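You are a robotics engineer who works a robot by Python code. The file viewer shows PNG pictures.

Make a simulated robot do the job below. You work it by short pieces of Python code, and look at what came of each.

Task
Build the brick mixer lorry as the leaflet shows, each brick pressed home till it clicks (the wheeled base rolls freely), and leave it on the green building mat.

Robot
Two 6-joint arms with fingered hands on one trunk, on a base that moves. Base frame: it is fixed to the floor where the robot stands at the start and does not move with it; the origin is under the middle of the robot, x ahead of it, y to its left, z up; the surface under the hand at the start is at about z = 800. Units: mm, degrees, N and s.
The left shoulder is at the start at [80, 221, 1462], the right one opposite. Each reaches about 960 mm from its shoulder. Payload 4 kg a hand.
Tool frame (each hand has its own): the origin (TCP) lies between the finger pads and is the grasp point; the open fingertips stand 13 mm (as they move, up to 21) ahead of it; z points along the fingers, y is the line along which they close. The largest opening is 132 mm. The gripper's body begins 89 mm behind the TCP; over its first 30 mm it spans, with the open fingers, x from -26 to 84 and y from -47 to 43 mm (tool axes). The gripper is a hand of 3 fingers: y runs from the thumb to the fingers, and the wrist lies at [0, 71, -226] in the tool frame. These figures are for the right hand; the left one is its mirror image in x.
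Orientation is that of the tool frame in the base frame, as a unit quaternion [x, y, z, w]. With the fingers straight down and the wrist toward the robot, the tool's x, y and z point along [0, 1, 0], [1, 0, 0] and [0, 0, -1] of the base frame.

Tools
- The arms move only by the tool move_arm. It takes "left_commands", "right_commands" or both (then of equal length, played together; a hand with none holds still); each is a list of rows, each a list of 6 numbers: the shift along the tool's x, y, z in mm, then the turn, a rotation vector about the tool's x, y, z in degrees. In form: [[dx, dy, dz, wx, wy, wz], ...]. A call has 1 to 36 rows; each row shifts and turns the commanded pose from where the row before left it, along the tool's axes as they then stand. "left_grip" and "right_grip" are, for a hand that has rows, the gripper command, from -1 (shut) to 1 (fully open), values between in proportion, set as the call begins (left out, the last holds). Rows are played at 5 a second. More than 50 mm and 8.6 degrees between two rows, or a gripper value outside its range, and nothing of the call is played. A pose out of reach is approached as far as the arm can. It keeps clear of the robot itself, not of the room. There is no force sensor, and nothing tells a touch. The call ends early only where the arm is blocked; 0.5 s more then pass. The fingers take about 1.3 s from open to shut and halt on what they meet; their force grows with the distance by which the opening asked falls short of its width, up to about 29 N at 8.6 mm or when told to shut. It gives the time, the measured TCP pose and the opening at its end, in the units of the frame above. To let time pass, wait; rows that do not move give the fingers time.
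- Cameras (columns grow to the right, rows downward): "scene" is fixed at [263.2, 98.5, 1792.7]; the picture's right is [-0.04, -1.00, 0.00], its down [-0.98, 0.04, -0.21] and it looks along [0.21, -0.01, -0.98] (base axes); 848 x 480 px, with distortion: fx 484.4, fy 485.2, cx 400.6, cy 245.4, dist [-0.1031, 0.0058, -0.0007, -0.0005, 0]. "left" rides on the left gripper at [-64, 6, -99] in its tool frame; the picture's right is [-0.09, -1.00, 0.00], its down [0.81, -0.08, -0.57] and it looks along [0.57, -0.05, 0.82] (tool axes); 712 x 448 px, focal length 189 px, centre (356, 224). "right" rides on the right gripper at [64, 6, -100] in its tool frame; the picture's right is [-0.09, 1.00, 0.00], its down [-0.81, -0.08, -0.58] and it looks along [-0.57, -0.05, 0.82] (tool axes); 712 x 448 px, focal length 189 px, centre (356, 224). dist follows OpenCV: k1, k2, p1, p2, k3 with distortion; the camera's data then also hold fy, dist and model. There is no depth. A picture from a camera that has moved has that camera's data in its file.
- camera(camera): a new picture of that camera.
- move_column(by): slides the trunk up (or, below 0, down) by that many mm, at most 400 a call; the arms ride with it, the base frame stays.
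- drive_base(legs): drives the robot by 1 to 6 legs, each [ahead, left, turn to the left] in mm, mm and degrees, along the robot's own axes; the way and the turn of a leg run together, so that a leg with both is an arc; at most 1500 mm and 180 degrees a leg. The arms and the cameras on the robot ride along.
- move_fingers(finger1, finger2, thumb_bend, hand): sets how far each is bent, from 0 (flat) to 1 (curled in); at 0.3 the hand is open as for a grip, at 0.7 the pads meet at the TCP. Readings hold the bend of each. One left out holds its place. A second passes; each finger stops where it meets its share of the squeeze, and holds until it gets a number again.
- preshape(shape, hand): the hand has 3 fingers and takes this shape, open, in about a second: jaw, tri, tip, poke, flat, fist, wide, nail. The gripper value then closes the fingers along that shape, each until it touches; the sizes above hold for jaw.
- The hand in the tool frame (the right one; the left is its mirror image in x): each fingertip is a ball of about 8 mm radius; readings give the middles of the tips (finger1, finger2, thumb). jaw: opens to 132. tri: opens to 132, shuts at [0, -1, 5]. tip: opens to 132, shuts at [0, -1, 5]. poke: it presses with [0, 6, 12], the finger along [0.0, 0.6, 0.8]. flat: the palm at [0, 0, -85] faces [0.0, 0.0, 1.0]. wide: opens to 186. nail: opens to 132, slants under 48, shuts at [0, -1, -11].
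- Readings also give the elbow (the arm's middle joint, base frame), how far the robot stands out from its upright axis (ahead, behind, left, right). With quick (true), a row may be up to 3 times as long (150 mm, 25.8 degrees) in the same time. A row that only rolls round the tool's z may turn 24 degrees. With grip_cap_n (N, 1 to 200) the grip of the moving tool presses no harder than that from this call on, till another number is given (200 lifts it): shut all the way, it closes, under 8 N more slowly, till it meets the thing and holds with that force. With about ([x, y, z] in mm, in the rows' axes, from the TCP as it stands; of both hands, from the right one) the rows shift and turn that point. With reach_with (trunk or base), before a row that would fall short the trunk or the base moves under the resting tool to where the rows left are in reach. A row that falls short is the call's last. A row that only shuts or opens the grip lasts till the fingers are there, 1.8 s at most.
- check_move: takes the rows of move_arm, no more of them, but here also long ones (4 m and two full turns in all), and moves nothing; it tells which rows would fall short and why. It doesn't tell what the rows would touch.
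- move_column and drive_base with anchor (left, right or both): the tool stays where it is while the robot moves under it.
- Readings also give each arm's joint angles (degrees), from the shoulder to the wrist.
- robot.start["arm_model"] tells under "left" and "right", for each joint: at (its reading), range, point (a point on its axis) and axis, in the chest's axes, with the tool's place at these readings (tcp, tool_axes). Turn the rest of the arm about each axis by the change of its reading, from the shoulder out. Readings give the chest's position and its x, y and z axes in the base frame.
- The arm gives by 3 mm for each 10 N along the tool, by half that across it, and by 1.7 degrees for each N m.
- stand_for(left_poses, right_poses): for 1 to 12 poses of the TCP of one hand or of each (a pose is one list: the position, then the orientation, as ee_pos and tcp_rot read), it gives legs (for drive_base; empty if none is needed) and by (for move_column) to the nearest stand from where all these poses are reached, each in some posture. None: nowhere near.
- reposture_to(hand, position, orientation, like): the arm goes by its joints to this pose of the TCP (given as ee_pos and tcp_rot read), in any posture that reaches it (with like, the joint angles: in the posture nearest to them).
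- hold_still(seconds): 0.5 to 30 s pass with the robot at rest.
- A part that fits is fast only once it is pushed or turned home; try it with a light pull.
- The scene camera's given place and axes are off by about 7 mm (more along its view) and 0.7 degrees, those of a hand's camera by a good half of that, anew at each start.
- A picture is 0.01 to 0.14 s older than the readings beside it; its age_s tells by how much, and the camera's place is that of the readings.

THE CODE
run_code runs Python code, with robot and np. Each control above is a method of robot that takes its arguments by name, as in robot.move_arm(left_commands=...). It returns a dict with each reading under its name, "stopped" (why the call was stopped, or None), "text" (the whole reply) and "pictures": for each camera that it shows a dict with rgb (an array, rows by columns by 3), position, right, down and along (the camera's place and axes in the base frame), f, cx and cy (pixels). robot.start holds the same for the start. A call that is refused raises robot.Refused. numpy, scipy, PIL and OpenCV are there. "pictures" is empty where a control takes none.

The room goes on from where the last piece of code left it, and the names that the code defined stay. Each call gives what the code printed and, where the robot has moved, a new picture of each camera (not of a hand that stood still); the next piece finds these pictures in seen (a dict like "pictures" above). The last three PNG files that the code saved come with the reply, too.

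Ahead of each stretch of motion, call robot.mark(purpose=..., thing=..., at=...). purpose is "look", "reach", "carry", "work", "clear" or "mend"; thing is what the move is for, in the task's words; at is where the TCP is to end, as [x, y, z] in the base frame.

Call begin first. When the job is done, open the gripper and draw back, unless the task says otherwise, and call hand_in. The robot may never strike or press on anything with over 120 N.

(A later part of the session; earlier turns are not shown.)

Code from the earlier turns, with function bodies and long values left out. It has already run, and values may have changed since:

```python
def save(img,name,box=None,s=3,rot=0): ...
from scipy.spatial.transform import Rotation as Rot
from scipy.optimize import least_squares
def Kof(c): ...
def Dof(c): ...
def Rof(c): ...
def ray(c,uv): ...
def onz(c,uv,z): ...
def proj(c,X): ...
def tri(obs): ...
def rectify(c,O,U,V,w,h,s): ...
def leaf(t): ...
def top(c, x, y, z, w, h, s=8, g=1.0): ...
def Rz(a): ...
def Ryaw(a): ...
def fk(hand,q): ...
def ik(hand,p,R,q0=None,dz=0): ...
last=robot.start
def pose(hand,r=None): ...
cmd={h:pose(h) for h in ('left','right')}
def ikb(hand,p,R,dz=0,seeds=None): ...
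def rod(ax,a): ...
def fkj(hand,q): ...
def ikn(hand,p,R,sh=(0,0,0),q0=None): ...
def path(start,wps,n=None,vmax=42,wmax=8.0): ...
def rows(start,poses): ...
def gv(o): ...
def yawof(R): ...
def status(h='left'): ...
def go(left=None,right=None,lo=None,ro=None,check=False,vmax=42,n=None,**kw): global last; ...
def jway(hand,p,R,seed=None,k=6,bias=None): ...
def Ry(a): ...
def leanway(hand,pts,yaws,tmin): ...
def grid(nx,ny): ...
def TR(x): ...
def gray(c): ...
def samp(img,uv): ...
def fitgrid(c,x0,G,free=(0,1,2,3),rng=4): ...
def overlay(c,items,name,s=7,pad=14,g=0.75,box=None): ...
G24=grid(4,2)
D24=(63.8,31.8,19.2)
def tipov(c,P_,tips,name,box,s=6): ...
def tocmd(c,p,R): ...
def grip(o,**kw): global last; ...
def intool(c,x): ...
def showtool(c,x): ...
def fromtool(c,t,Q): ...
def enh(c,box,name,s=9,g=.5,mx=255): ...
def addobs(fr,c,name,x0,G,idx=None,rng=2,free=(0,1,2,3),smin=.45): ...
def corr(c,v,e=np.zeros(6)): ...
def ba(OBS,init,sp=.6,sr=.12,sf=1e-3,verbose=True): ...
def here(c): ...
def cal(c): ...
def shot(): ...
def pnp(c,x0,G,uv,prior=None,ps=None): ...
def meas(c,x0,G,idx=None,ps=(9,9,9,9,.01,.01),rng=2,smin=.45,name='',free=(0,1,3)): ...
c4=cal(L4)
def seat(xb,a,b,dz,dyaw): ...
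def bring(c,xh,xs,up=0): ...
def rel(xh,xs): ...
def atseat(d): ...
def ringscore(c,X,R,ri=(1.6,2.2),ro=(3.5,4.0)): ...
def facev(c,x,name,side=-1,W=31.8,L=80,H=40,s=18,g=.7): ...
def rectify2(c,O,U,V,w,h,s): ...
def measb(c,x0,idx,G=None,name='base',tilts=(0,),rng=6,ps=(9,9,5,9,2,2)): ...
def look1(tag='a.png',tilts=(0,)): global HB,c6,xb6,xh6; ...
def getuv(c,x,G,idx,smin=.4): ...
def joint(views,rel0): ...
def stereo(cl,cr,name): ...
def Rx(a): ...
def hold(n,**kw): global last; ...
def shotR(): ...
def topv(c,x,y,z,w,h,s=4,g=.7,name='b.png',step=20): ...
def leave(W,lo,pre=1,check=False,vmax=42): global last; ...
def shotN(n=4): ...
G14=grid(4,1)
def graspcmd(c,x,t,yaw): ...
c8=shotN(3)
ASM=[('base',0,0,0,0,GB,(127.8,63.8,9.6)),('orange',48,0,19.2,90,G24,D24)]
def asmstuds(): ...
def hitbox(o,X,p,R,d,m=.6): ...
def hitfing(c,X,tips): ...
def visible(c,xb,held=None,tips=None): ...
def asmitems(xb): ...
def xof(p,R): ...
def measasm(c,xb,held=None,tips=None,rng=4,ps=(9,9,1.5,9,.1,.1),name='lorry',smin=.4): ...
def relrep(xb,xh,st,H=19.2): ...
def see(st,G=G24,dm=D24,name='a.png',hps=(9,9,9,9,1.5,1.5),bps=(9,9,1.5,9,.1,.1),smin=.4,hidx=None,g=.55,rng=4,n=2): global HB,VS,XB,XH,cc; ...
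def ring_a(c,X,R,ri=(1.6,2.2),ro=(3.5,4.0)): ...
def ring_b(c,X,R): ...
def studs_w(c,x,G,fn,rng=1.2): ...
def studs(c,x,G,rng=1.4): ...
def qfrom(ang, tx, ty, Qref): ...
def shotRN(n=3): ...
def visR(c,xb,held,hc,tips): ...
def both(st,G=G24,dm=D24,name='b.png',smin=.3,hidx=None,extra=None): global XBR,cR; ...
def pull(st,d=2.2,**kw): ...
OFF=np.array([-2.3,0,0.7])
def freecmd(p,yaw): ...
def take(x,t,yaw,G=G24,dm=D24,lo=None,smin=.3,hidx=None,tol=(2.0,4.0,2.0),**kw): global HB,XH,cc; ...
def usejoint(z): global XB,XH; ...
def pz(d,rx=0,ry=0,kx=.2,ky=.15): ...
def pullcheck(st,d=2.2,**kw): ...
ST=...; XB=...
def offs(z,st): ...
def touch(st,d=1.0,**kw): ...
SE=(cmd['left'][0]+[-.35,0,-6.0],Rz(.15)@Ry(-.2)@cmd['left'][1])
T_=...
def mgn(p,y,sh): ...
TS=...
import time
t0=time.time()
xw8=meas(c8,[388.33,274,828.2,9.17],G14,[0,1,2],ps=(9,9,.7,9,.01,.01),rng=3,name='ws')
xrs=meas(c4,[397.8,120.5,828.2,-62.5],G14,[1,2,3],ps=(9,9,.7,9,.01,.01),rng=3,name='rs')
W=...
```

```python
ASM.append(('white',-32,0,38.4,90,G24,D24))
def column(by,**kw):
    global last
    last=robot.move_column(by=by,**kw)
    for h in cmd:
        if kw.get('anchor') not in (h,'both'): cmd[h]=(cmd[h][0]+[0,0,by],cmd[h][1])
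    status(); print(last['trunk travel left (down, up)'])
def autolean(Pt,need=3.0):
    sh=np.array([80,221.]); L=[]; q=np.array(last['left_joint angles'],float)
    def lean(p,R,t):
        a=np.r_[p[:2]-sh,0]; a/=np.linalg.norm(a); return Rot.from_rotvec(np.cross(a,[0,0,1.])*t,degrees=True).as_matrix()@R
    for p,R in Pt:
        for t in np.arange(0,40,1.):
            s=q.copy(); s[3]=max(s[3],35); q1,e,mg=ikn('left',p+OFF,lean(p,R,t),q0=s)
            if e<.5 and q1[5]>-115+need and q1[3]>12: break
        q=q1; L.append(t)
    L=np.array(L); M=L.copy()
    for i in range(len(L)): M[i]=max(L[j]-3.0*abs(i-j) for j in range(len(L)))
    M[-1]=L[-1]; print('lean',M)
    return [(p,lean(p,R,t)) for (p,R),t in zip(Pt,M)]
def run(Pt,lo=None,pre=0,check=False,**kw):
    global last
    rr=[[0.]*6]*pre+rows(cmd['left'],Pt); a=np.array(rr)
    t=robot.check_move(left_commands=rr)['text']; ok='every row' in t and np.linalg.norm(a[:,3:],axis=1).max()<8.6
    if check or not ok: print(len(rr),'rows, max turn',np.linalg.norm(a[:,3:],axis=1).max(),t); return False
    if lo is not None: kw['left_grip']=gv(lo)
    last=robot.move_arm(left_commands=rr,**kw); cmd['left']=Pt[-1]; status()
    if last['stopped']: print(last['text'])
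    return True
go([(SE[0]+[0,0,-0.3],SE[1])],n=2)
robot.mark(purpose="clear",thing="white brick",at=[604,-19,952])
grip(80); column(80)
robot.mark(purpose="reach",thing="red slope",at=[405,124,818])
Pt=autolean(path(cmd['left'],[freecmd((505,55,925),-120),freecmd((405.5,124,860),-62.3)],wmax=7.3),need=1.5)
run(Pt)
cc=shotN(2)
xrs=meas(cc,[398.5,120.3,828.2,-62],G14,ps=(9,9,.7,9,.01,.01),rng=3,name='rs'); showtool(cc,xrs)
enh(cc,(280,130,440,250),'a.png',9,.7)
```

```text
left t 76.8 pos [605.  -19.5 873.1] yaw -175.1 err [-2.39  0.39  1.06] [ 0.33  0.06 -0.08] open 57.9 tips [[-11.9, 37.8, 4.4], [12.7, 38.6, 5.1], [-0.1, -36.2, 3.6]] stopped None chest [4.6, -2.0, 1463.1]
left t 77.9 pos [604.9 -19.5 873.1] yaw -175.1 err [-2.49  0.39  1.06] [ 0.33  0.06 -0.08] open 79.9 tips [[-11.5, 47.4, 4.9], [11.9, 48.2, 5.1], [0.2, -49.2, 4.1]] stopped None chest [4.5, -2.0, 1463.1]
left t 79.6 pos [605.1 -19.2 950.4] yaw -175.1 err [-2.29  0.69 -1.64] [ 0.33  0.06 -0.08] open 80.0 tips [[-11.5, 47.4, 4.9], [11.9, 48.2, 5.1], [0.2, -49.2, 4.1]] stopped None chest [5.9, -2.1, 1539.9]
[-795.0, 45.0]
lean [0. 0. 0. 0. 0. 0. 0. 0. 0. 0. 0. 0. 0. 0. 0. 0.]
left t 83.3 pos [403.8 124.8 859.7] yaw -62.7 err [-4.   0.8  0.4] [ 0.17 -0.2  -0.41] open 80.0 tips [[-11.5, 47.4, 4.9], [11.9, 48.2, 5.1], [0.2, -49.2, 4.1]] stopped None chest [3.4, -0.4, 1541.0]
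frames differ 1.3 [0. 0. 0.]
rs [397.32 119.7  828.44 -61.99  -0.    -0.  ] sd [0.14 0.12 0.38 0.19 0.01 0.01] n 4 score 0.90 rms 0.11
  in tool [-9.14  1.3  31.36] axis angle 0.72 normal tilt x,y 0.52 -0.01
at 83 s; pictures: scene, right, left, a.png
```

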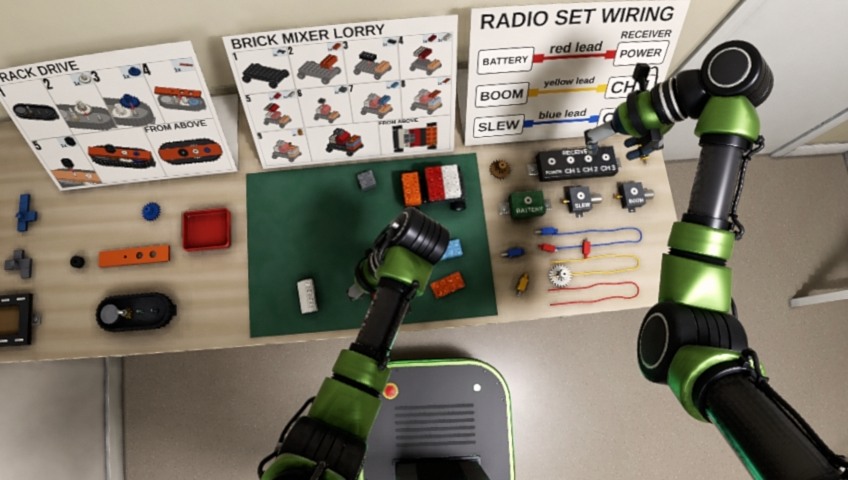

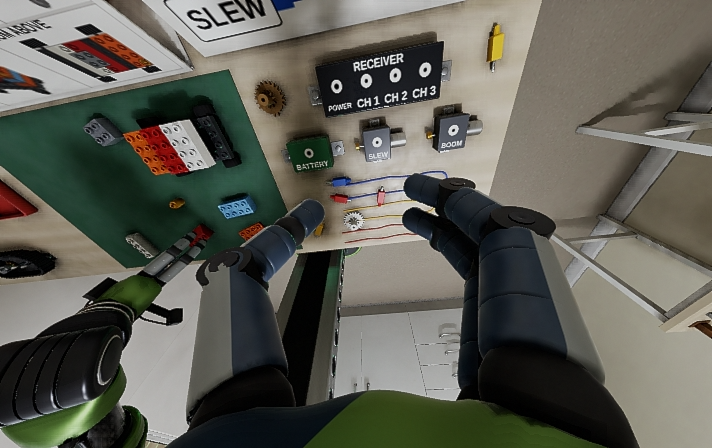

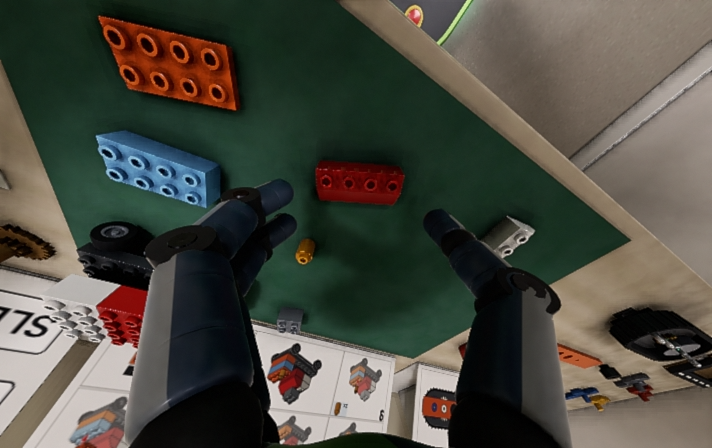

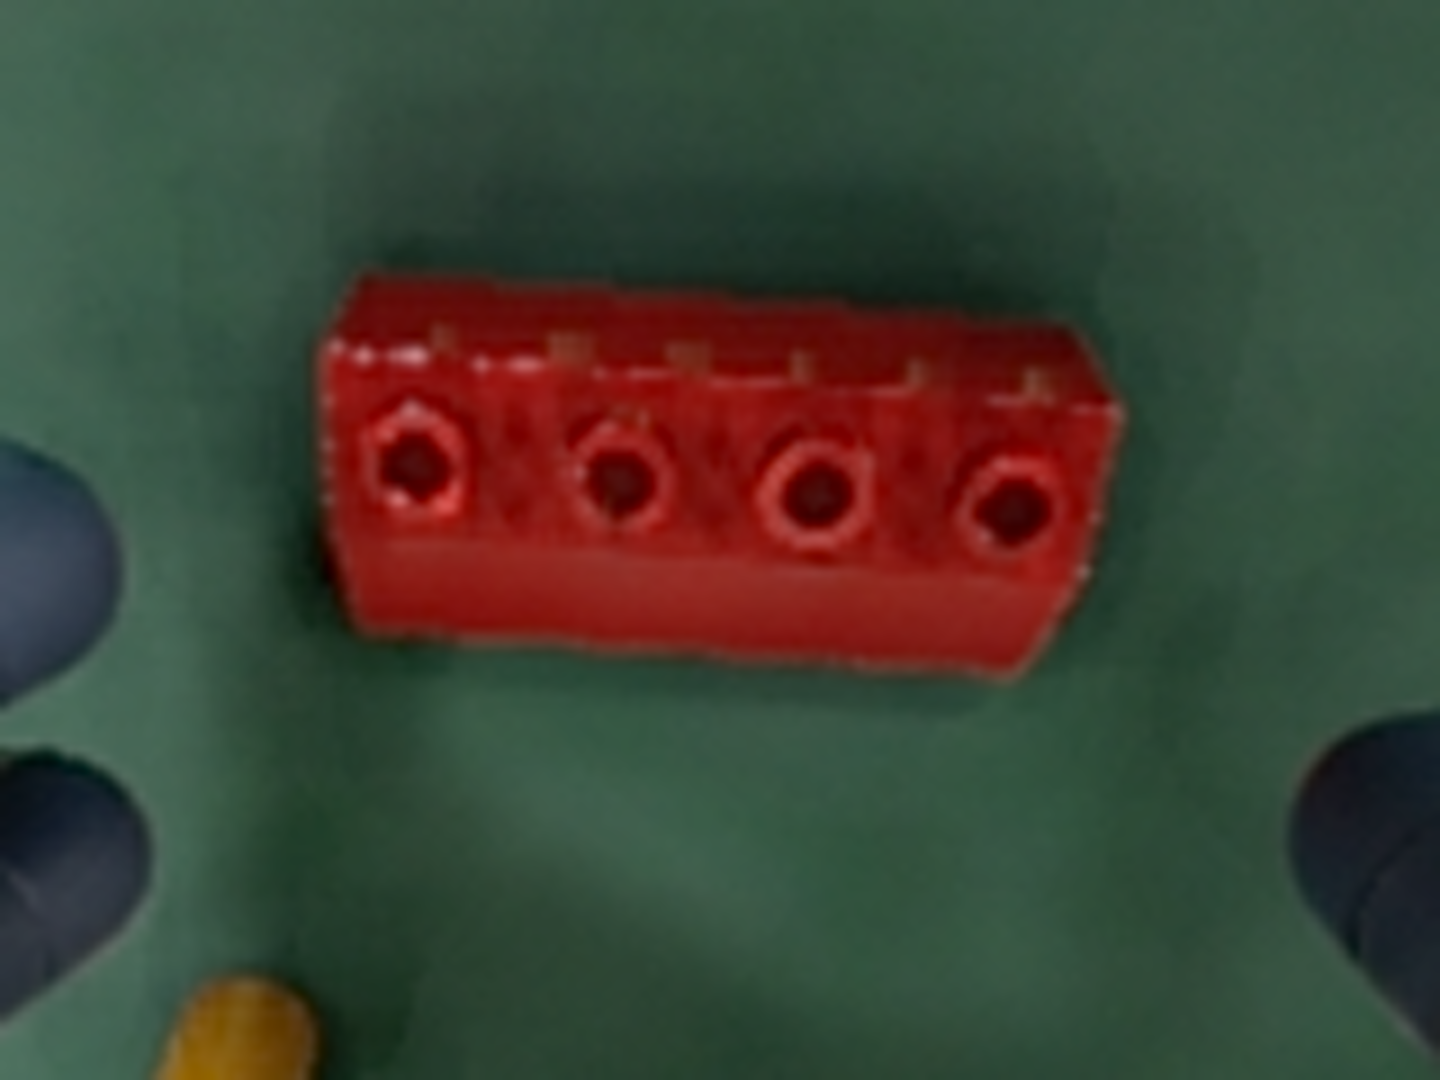

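```python
GS=G14+[0,-8,0]
EDG=dict(bb=(-15.9,-23.7),lip=(15.9,-16.7),bt=(-15.9,-4.5),ridge=(0,-4.5))
def edgeline(x,yz,u):
    p,R=TR(x); return p+np.c_[u,np.full(len(u),yz[0]),np.full(len(u),yz[1])]@R.T
def edgeoff(c,x,yz,w=2.5):
    """image points of a long edge, found near the model's"""
    out=[]
    for u0 in (-14,14):
        u=np.linspace(u0-12,u0+12,25); uv=proj(c,edgeline(x,yz,u)); t=uv[-1]-uv[0]; t/=np.linalg.norm(t); n=np.array([-t[1],t[0]]); n*=np.sign(n[1])
        s=np.arange(-w-1,w+1.01,.1); pr=np.array([[samp(c['rgb'][...,k].astype(float),uv+a*n).mean() for k in range(3)] for a in s])
        g=np.linalg.norm(pr[14:]-pr[:-14],axis=1); sm=s[7:-7]; wt=np.clip(g-.6*g.max(),0,None); o=(wt@sm)/wt.sum()
        out.append((uv[12]+o*n,n,o,g.max()))
    return out
def slopefit(c,x0,bias,keys=('bb','lip'),name='slope',idx=range(4),rng=2):
    x0=np.r_[x0,np.zeros(6-len(x0))]; idx=list(idx)
    x=meas(c,x0,GS,idx,ps=(9,9,9,9,.01,1.5),name=name+' studs',rng=rng,smin=.3); uv,S=studs(c,x,GS[idx])
    for it in range(2):
        E_={k:edgeoff(c,x,EDG[k]) for k in keys}
        def res(x):
            p,R=TR(x); r=[((proj(c,p+GS[idx]@R.T)-uv)/.15).ravel()]
            for k in keys:
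                m=proj(c,edgeline(x,EDG[k],np.array([-14.,14.]))); r.append([((e[0]-q)@e[1]-b)/.25 for e,q,b in zip(E_[k],m,bias[k])])
            return np.concatenate(r+[(x[4:]-x0[4:])/2.5])
        r=least_squares(res,x,loss='soft_l1',f_scale=1.5); x=r.x
    print(name,x,'edge res px',r.fun[2*len(idx):-2]*.25); return x
def slopeov(c,x,name,items=(),g=.6):
    overlay(c,[(x,GS,(63.8,31.8,19.2))]+list(items),name,s=10,g=g,pad=22)
p_,R_=TR(xrs); xs0=np.r_[p_+8*R_[:,1],xrs[3],0,0]
go([graspcmd(cc,xs0,(.3,1.2,-10.0),-62.0)],vmax=16)
cc=shotN(3); x1=meas(cc,xs0,GS,ps=(9,9,1.5,9,.01,.01),rng=3,name='before'); showtool(cc,x1)
BIAS={k:[e[2] for e in edgeoff(cc,x1,EDG[k])] for k in EDG}; print(BIAS)
slopeov(cc,x1,'a.png')
```

```text
left t 84.3 pos [405.8 124.3 818.5] yaw -61.8 err [-0.96  0.84  0.64] [ 0.03 -0.04 -0.17] open 80.0 tips [[-11.5, 47.4, 4.9], [11.9, 48.2, 5.1], [0.2, -49.2, 4.1]] stopped None chest [3.7, -0.5, 1541.0]
frames differ 6.84 [0. 0. 0.]
before [404.48 123.63 827.65 -61.82   0.     0.  ] sd [0.12 0.09 0.23 0.16 0.01 0.01] n 4 score 0.92 rms 0.07
  in tool [-0.4   0.81 -9.09] axis angle -0.13 normal tilt x,y -0.30 -0.00
{'bb': [np.float64(0.5662495166725311), np.float64(0.724817110741911)], 'lip': [np.float64(0.6119470146346125), np.float64(0.713320151925644)], 'bt': [np.float64(0.4739494386624855), np.float64(0.7596967736846235)], 'ridge': [np.float64(0.6698304373832289), np.float64(0.6322752120614872)]}
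at 84 s; pictures: scene, left, a.png
```

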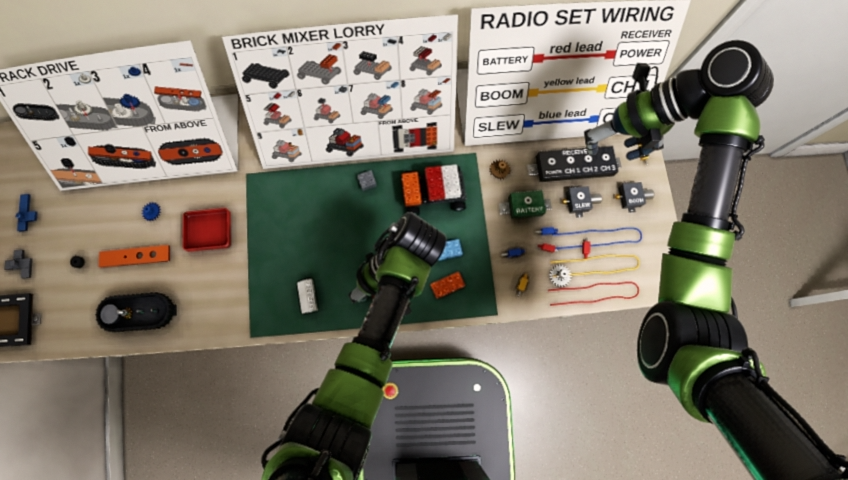

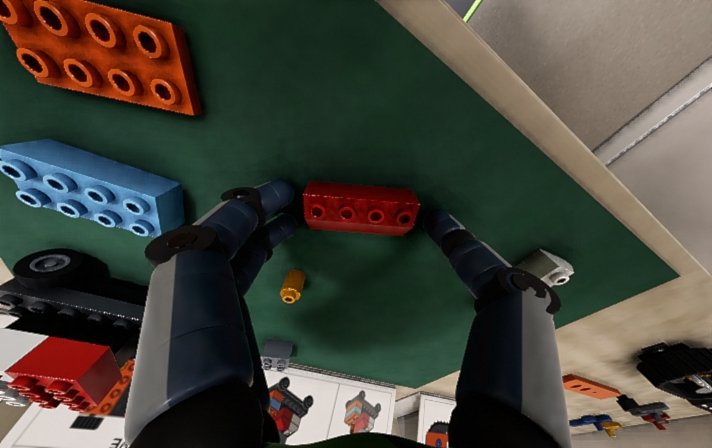

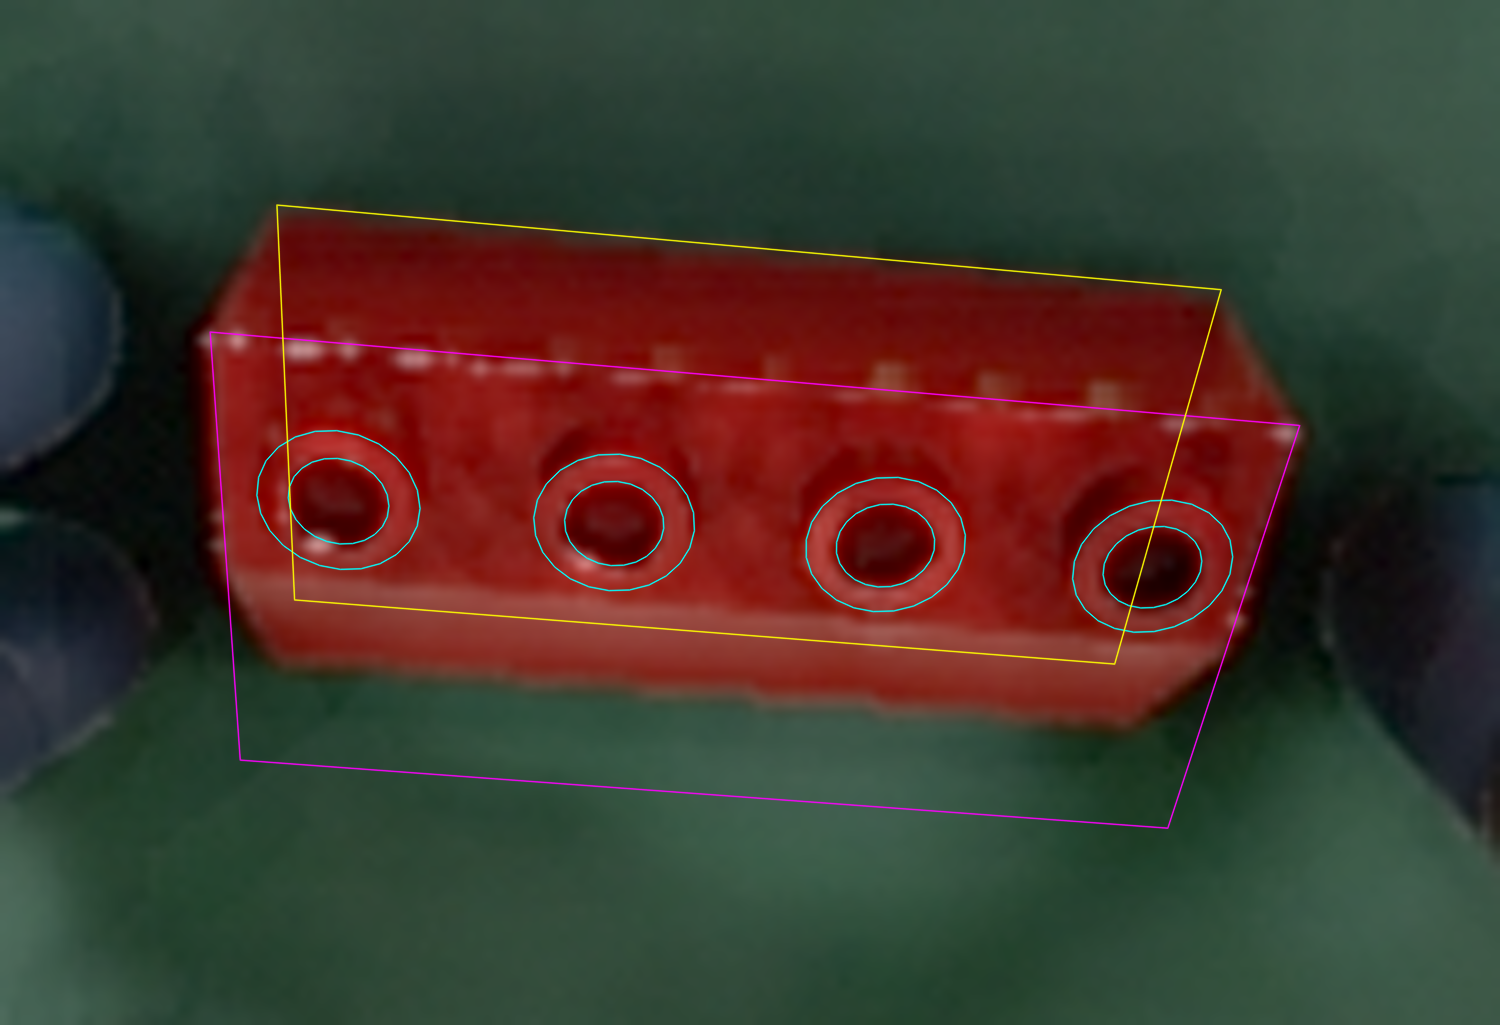

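```python
import inspect
from PIL import Image
s=robot.camera(camera='scene')['pictures']['scene']; Image.fromarray(s['rgb']).resize((1696,960),Image.LANCZOS).save('s.png')
slopeov(cc,x1,'a.png')
```

```text
at 84 s; pictures: s.png, a.png
```

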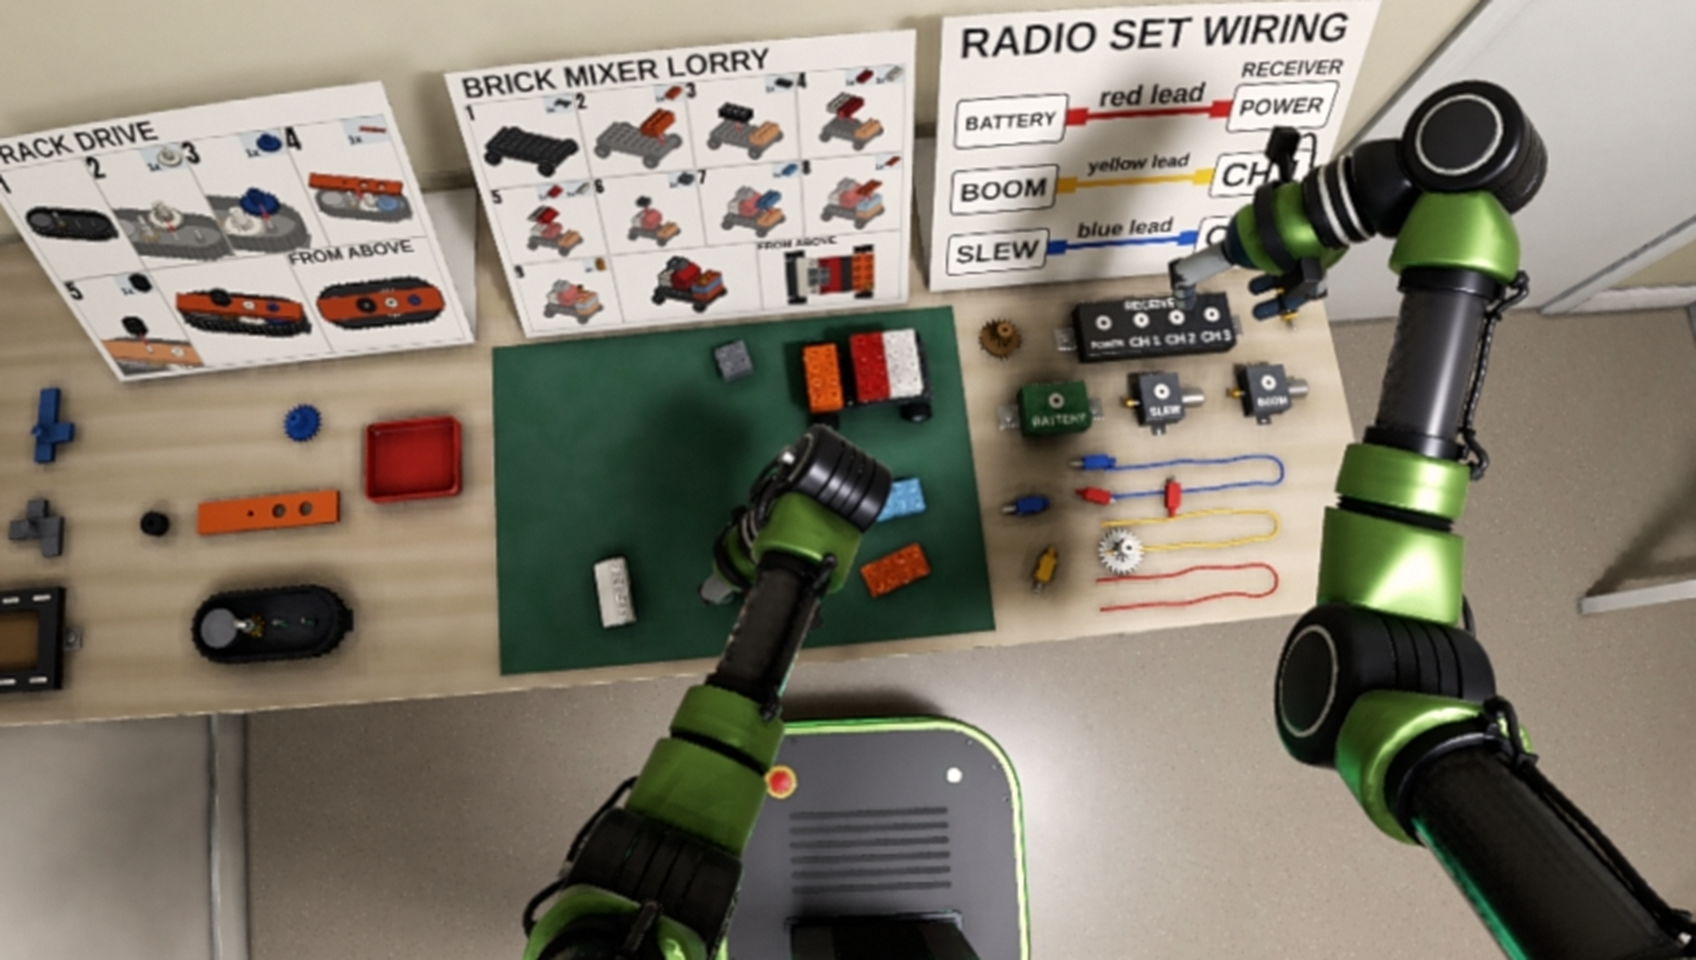

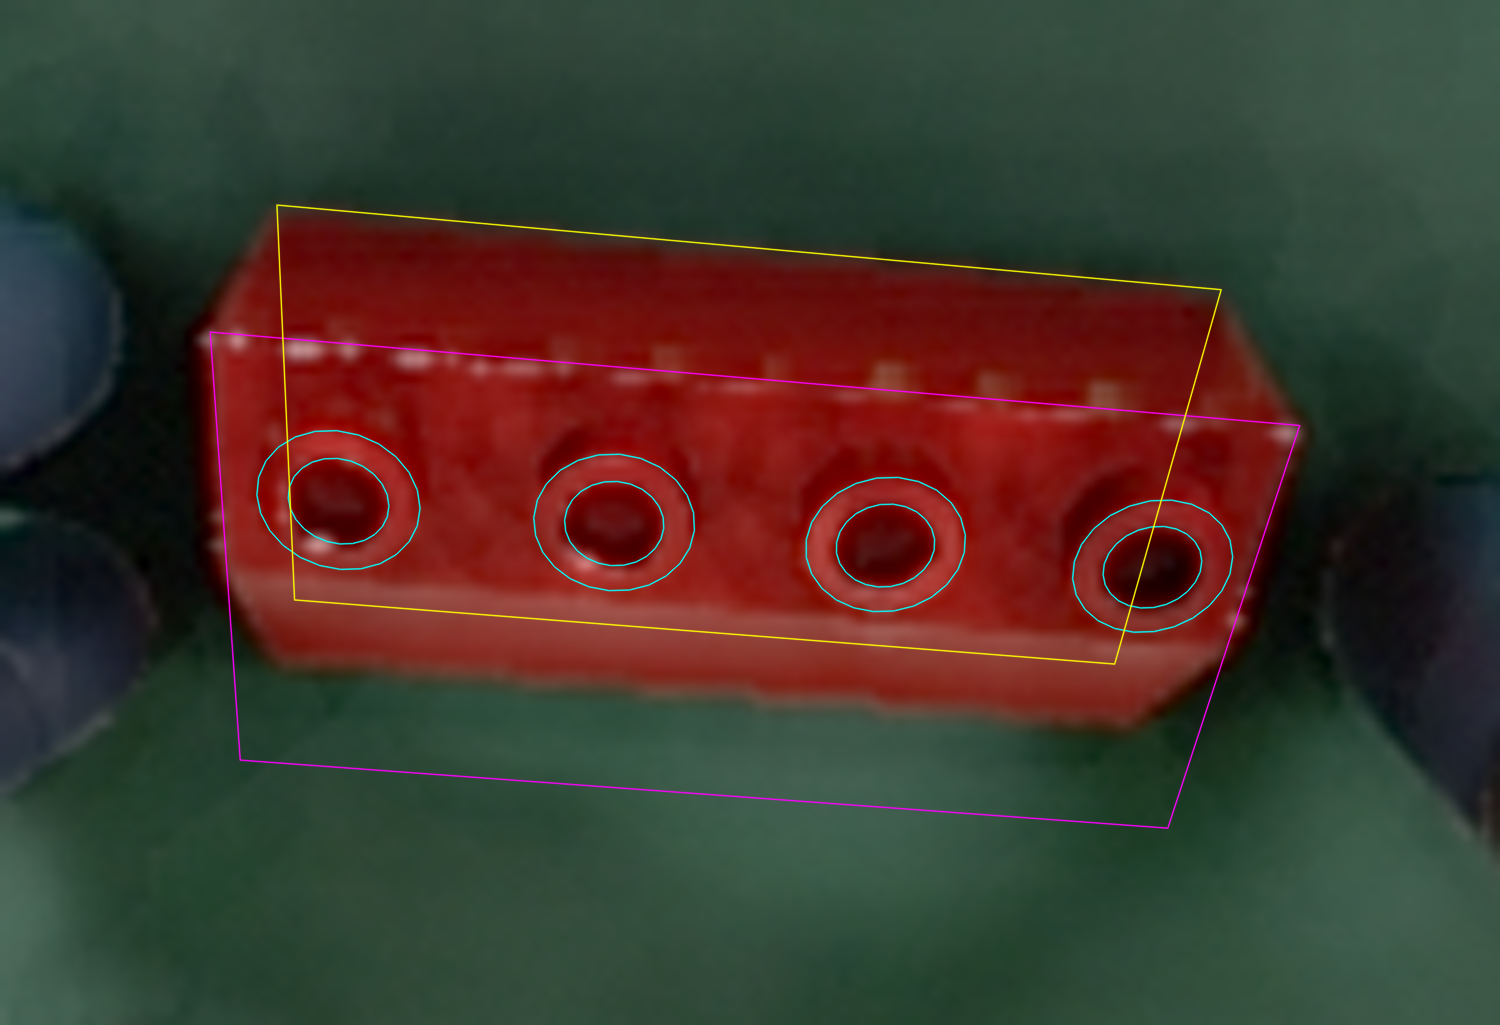

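```python
go([(cmd['left'][0]+cmd['left'][1]@np.array([-0.4,0,0.7]),cmd['left'][1])],n=1)
grip(0)
cc=shotN(3); XH=slopefit(cc,x1,BIAS); showtool(cc,XH); HB=intool(cc,XH); slopeov(cc,XH,'a.png')
```

```text
left t 84.9 pos [405.6 124.  818. ] yaw -61.8 err [-0.8   0.73  0.84] [ 0.03 -0.04 -0.17] open 80.0 tips [[-11.5, 47.4, 4.9], [11.9, 48.2, 5.1], [0.2, -49.2, 4.1]] stopped None chest [3.6, -0.6, 1541.0]
left t 86.3 pos [404.6 125.8 817.5] yaw -61.8 err [-1.8   2.53  0.34] [ 0.03 -0.04 -0.17] open 57.9 tips [[-12.0, 37.8, 4.9], [12.3, 38.3, 4.9], [-0.2, -36.7, 2.5]] stopped None chest [3.6, -0.5, 1541.0]
frames differ 1.62 [0. 0. 0.]
slope studs [405.79 123.55 828.85 -61.83   0.     1.01] sd [0.11 0.09 0.21 0.47 0.01 0.71] n 4 score 0.90 rms 0.03
slope [405.77 123.55 828.92 -61.72   0.24   1.19] edge res px [ 0.04 -0.03  0.02 -0.03]
  in tool [ -0.47   1.61 -11.14] axis angle 0.04 normal tilt x,y -0.44 1.15
at 86 s; pictures: scene, left, a.png
```

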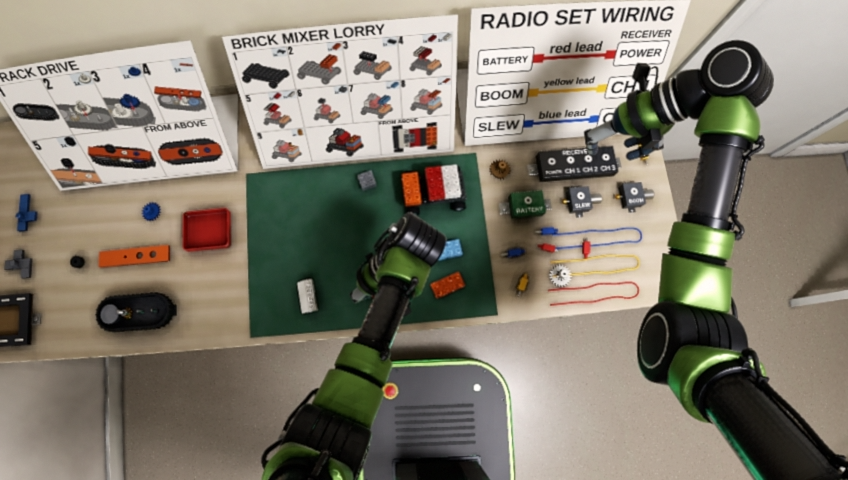

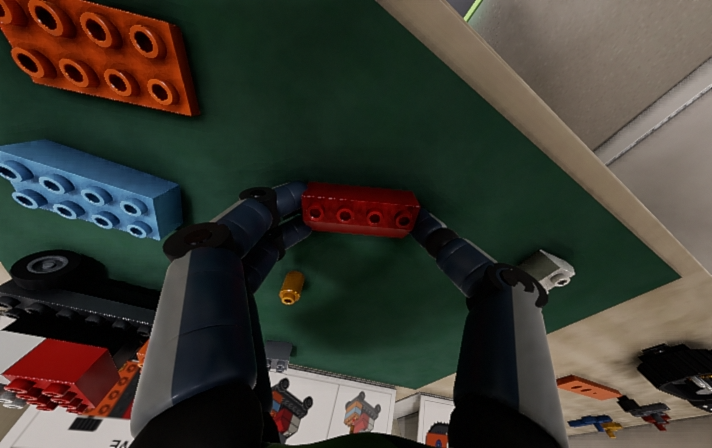

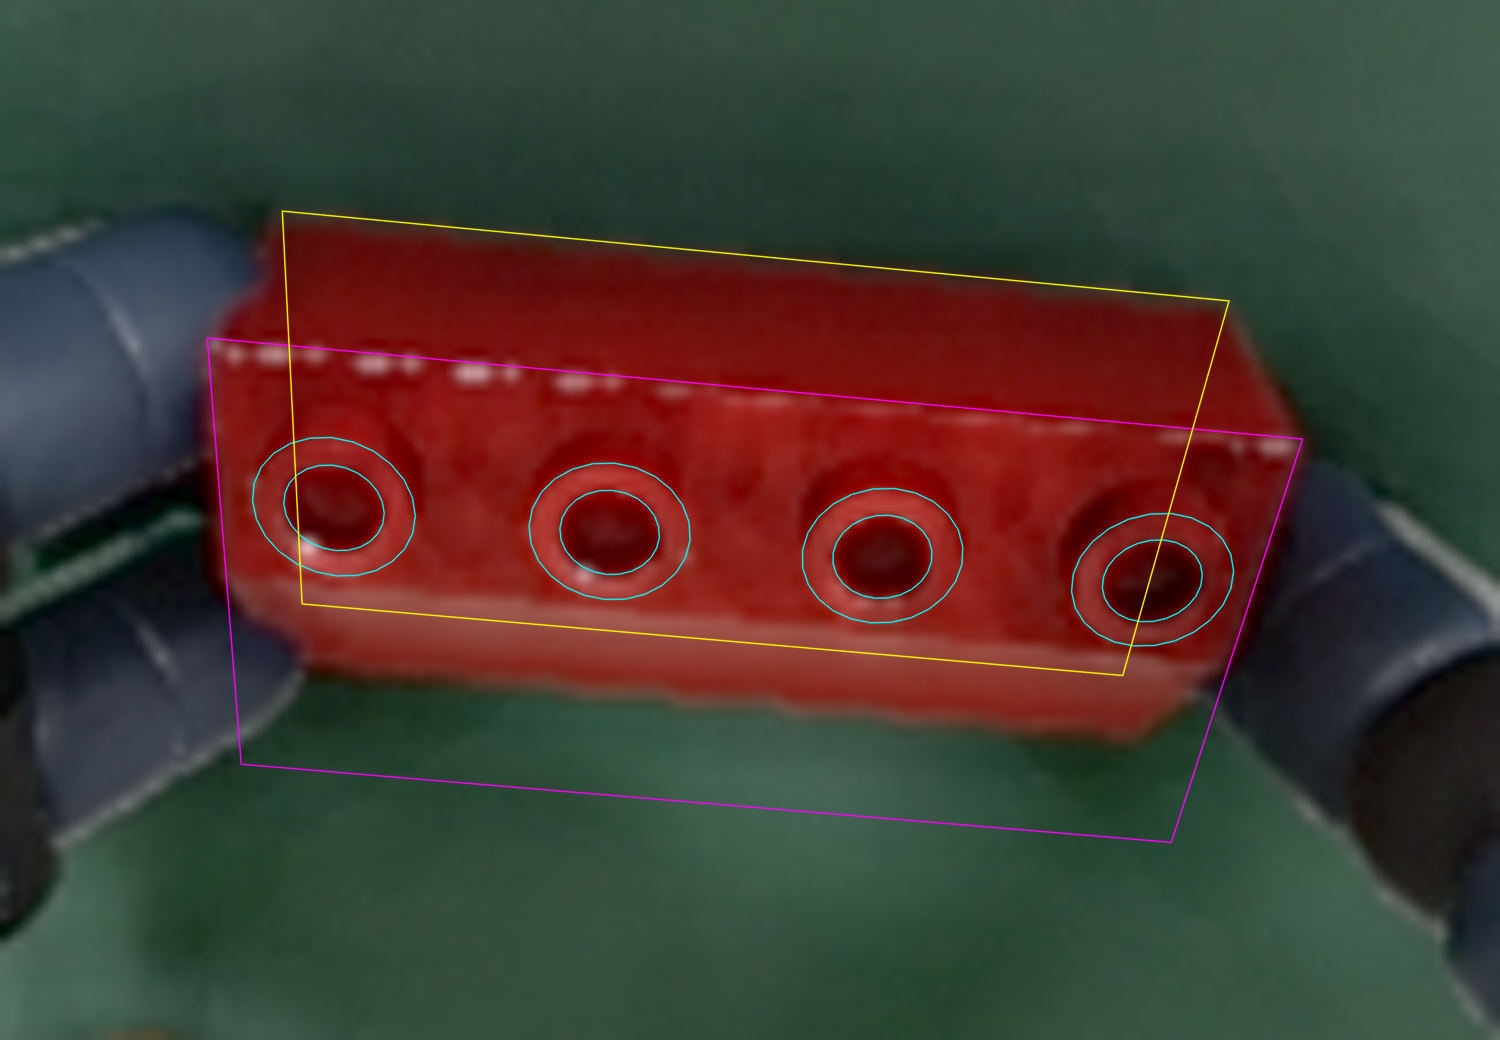

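```python
ST=(0,0,57.6,-90); DS=(63.8,31.8,19.2)
xs=seat(XB,*ST); print(xs)
SE=bring(cc,XH,xs); print(SE[0],yawof(SE[1]))
for tr in (0,-5,-10):
    print('trunk',tr)
    for dz in (-18,-15,-10,0,6,10,15,20):
        q,e,mg=ikn('left',SE[0]+OFF+[0,0,dz],SE[1],sh=(0,0,tr-80),q0=last['left_joint angles'])
        print(dz,q.round(1),'e %.2f mg %.1f'%(e,mg))
p0,R0=cmd['left']
W=[(p0+[3,-3,35],R0),(np.array([470,85,905.]),Ryaw(-38)),(SE[0]+[0,0,80+4],SE[1])]
Pt=autolean(path(cmd['left'],W)); run(Pt,check=True)
```

```text
[599.05  13.53 901.33   4.84]
[598.65  11.88 889.53] 4.978654726556342
trunk 0
-18 [ -18.9   46.9    0.    26.4   16.2 -108.8   23.9] e 0.00 mg 6.2
-15 [ -18.9   46.2    0.    28.3   16.3 -110.    24.2] e 0.00 mg 5.0
-10 [ -18.9   45.3    0.    30.9   16.5 -111.6   24.7] e 0.00 mg 3.4
0 [ -18.9   44.     0.    35.2   16.8 -114.5   25.7] e 0.03 mg 0.5
6 [ -18.9   43.4    0.    37.4   17.1 -116.    26.2] e 0.02 mg -1.0
10 [ -18.9   43.     0.    38.8   17.2 -116.9   26.5] e 0.02 mg -1.9
15 [ -18.9   42.6    0.    40.4   17.4 -118.1   26.9] e 0.01 mg -3.1
20 [ -18.9   42.3    0.    41.8   17.6 -119.2   27.3] e 0.01 mg -4.2
trunk -5
-18 [ -18.9   45.9    0.    29.4   16.4 -110.6   24.4] e 0.00 mg 4.4
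-15 [ -18.9   45.3    0.    30.9   16.5 -111.6   24.7] e 0.00 mg 3.4
-10 [ -18.9   44.6    0.    33.2   16.7 -113.1   25.2] e 0.04 mg 1.9
0 [ -18.9   43.4    0.    37.1   17.  -115.7   26.1] e 0.02 mg -0.7
6 [ -18.9   42.9    0.    39.1   17.2 -117.2   26.6] e 0.02 mg -2.2
10 [ -18.9   42.6    0.    40.4   17.4 -118.1   26.9] e 0.01 mg -3.1
15 [ -18.9   42.3    0.    41.8   17.6 -119.2   27.3] e 0.01 mg -4.2
20 [ -18.9   42.     0.    43.3   17.8 -120.2   27.7] e 0.01 mg -5.2
trunk -10
-18 [ -18.9   45.     0.    31.9   16.6 -112.2   24.9] e 0.05 mg 2.8
-15 [ -18.9   44.6    0.    33.2   16.7 -113.1   25.2] e 0.04 mg 1.9
-10 [ -18.9   44.     0.    35.2   16.8 -114.5   25.7] e 0.03 mg 0.5
0 [ -18.9   43.     0.    38.8   17.2 -116.9   26.5] e 0.02 mg -1.9
6 [ -18.9   42.5    0.    40.7   17.4 -118.3   27. ] e 0.01 mg -3.3
10 [ -18.9   42.3    0.    41.8   17.6 -119.2   27.3] e 0.01 mg -4.2
15 [ -18.9   42.     0.    43.3   17.8 -120.2   27.7] e 0.01 mg -5.2
20 [ -18.9   41.7    0.    44.6   18.  -121.2   28. ] e 0.01 mg -6.2
lean [ 9. 12. 15. 18. 21. 23. 24. 22. 20. 18.]
10 rows, max turn 9.059388893189105 every row is in reach
left fingertips at the last pose, as now bent (base frame): [[634.0, 3.0, 982.0], [633.0, 27.0, 978.0], [562.0, 8.0, 960.0]]
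at 86 s; pictures: scene
```

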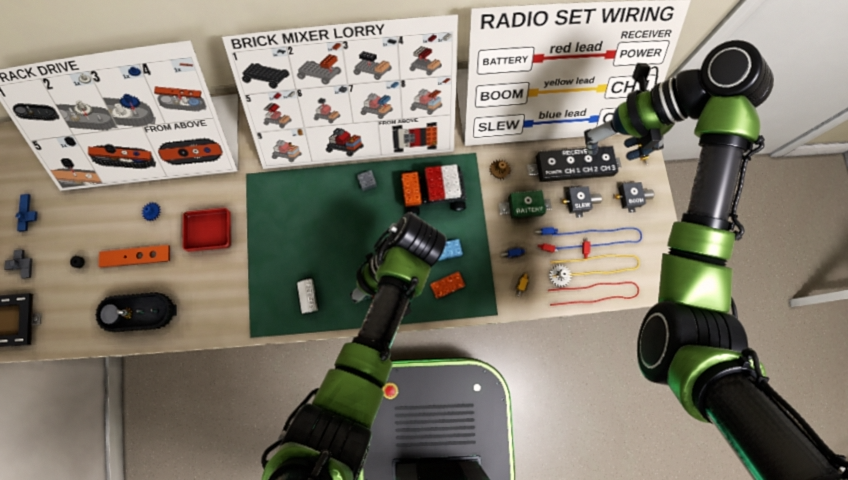

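```python
print(XB)
XB=np.array([600.5,12.3,841.3,94.8,0,0])
xs=seat(XB,*ST); SE=bring(cc,XH,xs); print(SE[0],yawof(SE[1]))
p0,R0=cmd['left']
W=[(p0+[4,-4,24],R0),(np.array([490,78,885.]),Ryaw(-35)),(SE[0]+[0,0,72+5],SE[1])]
Pt=autolean(path(cmd['left'],W,n=11),need=1.0); run(Pt,check=True)
for p,R in Pt: print(p.round(0),R[:,2].round(2))
```

```text
[599.05  13.53 843.73  94.84  -0.33   0.95]
[600.1   10.66 887.1 ] 4.940665577309836
lean [ 0.  3.  6.  9. 11. 13. 15. 15. 13. 10.  0.]
11 rows, max turn 10.329402490288132 every row is in reach
left fingertips at the last pose, as now bent (base frame): [[637.0, 2.0, 960.0], [635.0, 26.0, 960.0], [561.0, 8.0, 960.0]]
[409. 120. 837.] [-0.01 -0.   -1.  ]
[423. 111. 856.] [ 0.04 -0.02 -1.  ]
[446. 100. 867.] [ 0.1  -0.04 -0.99]
[472.  87. 876.] [ 0.15 -0.05 -0.99]
[495.  75. 888.] [ 0.18 -0.06 -0.98]
[516.  63. 902.] [ 0.22 -0.08 -0.97]
[537.  51. 916.] [ 0.25 -0.1  -0.96]
[557.  39. 930.] [ 0.25 -0.1  -0.96]
[577.  26. 945.] [ 0.23 -0.09 -0.97]
[592.  16. 958.] [ 0.18 -0.08 -0.98]
[600.  11. 964.] [ 0.02 -0.01 -1.  ]
at 86 s; pictures: scene
```

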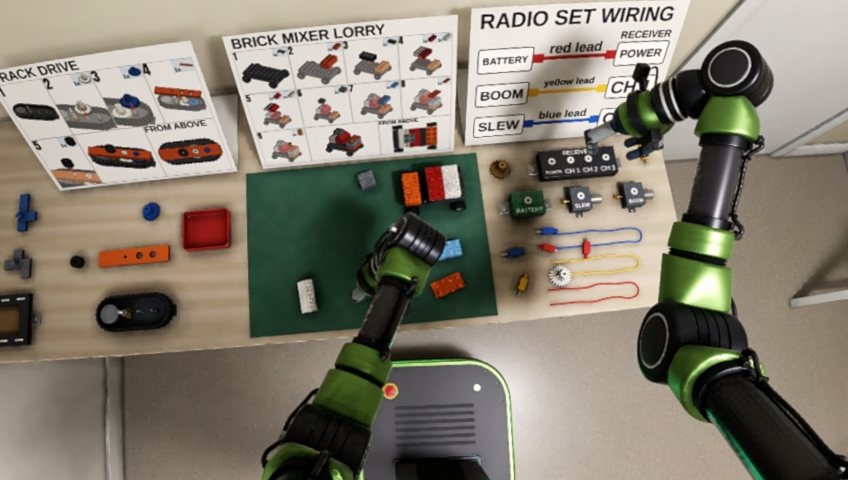

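```python
def autolean(Pt,need=3.0,rate=3.0,endrate=4.0):
    sh=np.array([80,221.]); L=[]; q=np.array(last['left_joint angles'],float)
    def lean(p,R,t):
        a=np.r_[p[:2]-sh,0]; a/=np.linalg.norm(a); return Rot.from_rotvec(np.cross(a,[0,0,1.])*t,degrees=True).as_matrix()@R
    for p,R in Pt:
        for t in np.arange(0,40,1.):
            s=q.copy(); s[3]=max(s[3],35); q1,e,mg=ikn('left',p+OFF,lean(p,R,t),q0=s)
            if e<.5 and q1[5]>-115+need and q1[3]>12: break
        q=q1; L.append(t)
    L=np.array(L); M=L.copy(); n=len(L)
    for i in range(n): M[i]=min(max(L[j]-rate*abs(i-j) for j in range(n)),max(L[i],L[-1]+endrate*(n-1-i)))
    print('need',L,'lean',M)
    return [(p,lean(p,R,t)) for (p,R),t in zip(Pt,M)]
Pt=autolean(path(cmd['left'],W,n=12),need=1.0)
robot.mark(purpose='carry',thing='red slope brick',at=[598,12,887])
if run(Pt):
    column(-48)
    cc=shotN(3); XH=slopefit(cc,fromtool(cc,*HB),BIAS); showtool(cc,XH); HB=intool(cc,XH)
    XB,VS=measasm(cc,XB,(XH,DS),last['left_fingertips'],rng=5); relrep(XB,XH,ST)
    slopeov(cc,XH,'a.png',[(XB,VS,None)])
```

```text
need [ 0.  1.  5.  8. 10. 13. 14. 15. 14. 13.  0.  0.] lean [ 0.  2.  5.  8. 10. 13. 14. 15. 14. 13.  4.  0.]
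12 rows, max turn 10.307241371856666 every row is in reach
left fingertips at the last pose, as now bent (base frame): [[637.0, 2.0, 960.0], [635.0, 26.0, 960.0], [561.0, 8.0, 960.0]]
at 86 s; pictures: scene
```

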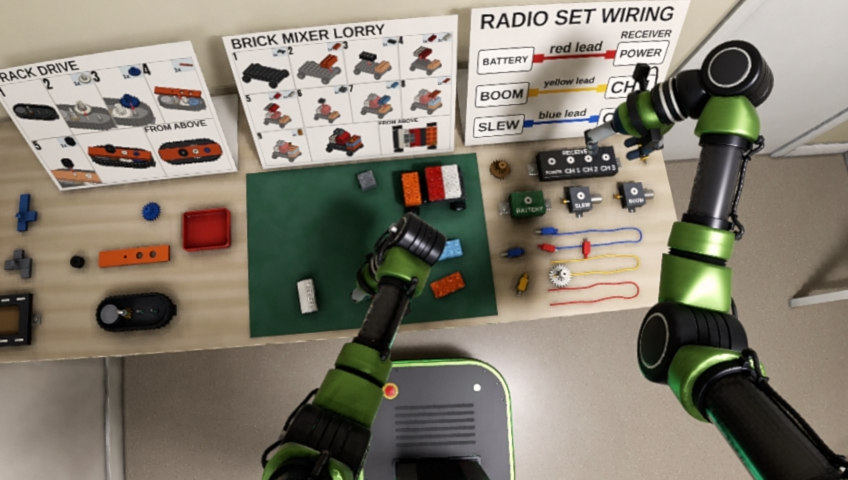

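```python
def band(xy,R,tr=0,zs=np.arange(805,1060,5.),need=1.0):
    q=np.array(last['left_joint angles'],float); ok=[]
    for z in zs[::-1]:
        s=q.copy(); s[3]=max(s[3],35); q1,e,mg=ikn('left',np.r_[xy,z]+OFF,R,sh=(0,0,tr),q0=s)
        if e<.5: q=q1
        if e<.5 and q1[5]>-115+need and q1[3]>12 and mg>need: ok.append(z)
    return (min(ok),max(ok)) if ok else None
for p,R in path(cmd['left'],W,n=12): print(p.round(0),round(yawof(R)),band(p[:2],R))
```

```text
[409. 121. 836.] -62 (np.float64(805.0), np.float64(860.0))
[420. 113. 854.] -56 (np.float64(805.0), np.float64(850.0))
[440. 103. 865.] -50 (np.float64(805.0), np.float64(845.0))
[464.  91. 873.] -43 (np.float64(805.0), np.float64(850.0))
[486.  80. 883.] -36 (np.float64(805.0), np.float64(855.0))
[505.  69. 895.] -30 (np.float64(815.0), np.float64(865.0))
[524.  58. 907.] -23 (np.float64(840.0), np.float64(880.0))
[543.  47. 920.] -16 (np.float64(865.0), np.float64(895.0))
[561.  36. 933.] -10 (np.float64(890.0), np.float64(915.0))
[579.  25. 947.] -3 (np.float64(915.0), np.float64(935.0))
[593.  15. 958.] 2 (np.float64(935.0), np.float64(955.0))
[600.  11. 964.] 5 (np.float64(945.0), np.float64(970.0))
at 86 s; pictures: none, as the robot has not moved
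```

```python
W=[(p0+[4,-4,22],R0),(np.array([490,76,876.]),Ryaw(-35)),(np.array([540,46,906.]),Ryaw(-16)),(np.array([579,23,930.]),Ryaw(-2)),(SE[0]+[0,0,72+5],SE[1])]
Pt=autolean(path(cmd['left'],W,n=12),need=1.0)
for p,R in Pt: print(p.round(0),[ (p+R@np.array(t)).round(0) for t in last['left_fingertips']][:2])
robot.mark(purpose='carry',thing='red slope brick',at=[598,12,887])
if run(Pt):
    column(-48)
    cc=shotN(3); XH=slopefit(cc,fromtool(cc,*HB),BIAS); showtool(cc,XH); HB=intool(cc,XH)
    XB,VS=measasm(cc,XB,(XH,DS),last['left_fingertips'],rng=5); relrep(XB,XH,ST)
    slopeov(cc,XH,'a.png',[(XB,VS,None)])
```

```text
need [ 0.  0.  4.  6.  8. 10. 11. 11.  0.  0.  0.  0.] lean [ 0.  1.  4.  6.  8. 10. 11. 11.  8.  5.  2.  0.]
[409. 120. 836.] [array([417.,  81., 831.]), array([438.,  92., 831.])]
[422. 112. 851.] [array([433.,  74., 847.]), array([453.,  87., 847.])]
[442. 101. 860.] [array([458.,  64., 857.]), array([477.,  80., 858.])]
[466.  89. 867.] [array([486.,  54., 865.]), array([503.,  72., 866.])]
[488.  77. 875.] [array([512.,  45., 875.]), array([527.,  65., 876.])]
[506.  66. 885.] [array([534.,  38., 887.]), array([546.,  59., 887.])]
[524.  56. 896.] [array([554.,  30., 898.]), array([564.,  53., 898.])]
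[541.  45. 907.] [array([575.,  23., 909.]), array([582.,  47., 909.])]
[560.  34. 917.] [array([596.,  16., 917.]), array([600.,  40., 917.])]
[579.  23. 930.] [array([616.,  10., 928.]), array([618.,  34., 928.])]
[593.  15. 951.] [array([632.,   4., 948.]), array([631.,  29., 947.])]
[600.  11. 964.] [array([639.,   2., 960.]), array([637.,  26., 960.])]
left t 90.1 pos [596.5  11.5 963.7] yaw 4.6 err [-3.6   0.84 -0.4 ] [ 0.39 -0.06 -0.31] open 57.6 tips [[-12.0, 37.8, 4.9], [12.3, 38.3, 4.9], [0.0, -35.9, 2.7]] stopped None chest [5.5, -1.2, 1540.3]
left t 91.4 pos [597.2  11.  914.9] yaw 4.6 err [-2.9   0.34 -1.2 ] [ 0.39 -0.06 -0.31] open 57.4 tips [[-12.0, 37.8, 4.9], [12.3, 38.3, 4.9], [-0.3, -37.0, 3.0]] stopped None chest [4.5, -0.1, 1493.7]
[-747.0, 93.0]
frames differ 9.03 [0. 0. 0.]
slope studs [598.07  11.54 928.62   4.6    0.12  -0.33] sd [0.05 0.13 0.2  0.45 0.01 0.69] n 4 score 0.89 rms 0.01
slope [598.06  11.59 928.46   4.59  -0.54  -0.34] edge res px [ 0.16  0.1  -0.16 -0.05]
  in tool [ -0.6    1.48 -11.29] axis angle -0.05 normal tilt x,y 0.23 0.89
lorry [601.36  13.54 841.73  94.77   0.11  -0.03] sd [0.1  0.06 0.24 0.11 0.1  0.08] n 12 score 0.83 rms 0.13
  from seat (lorry axes): top [-1.63  3.62 29.13] bottom [-1.86  3.43 29.13] rot [-0.45  0.57 -0.18]
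at 91 s; pictures: scene, right, left, a.png
```

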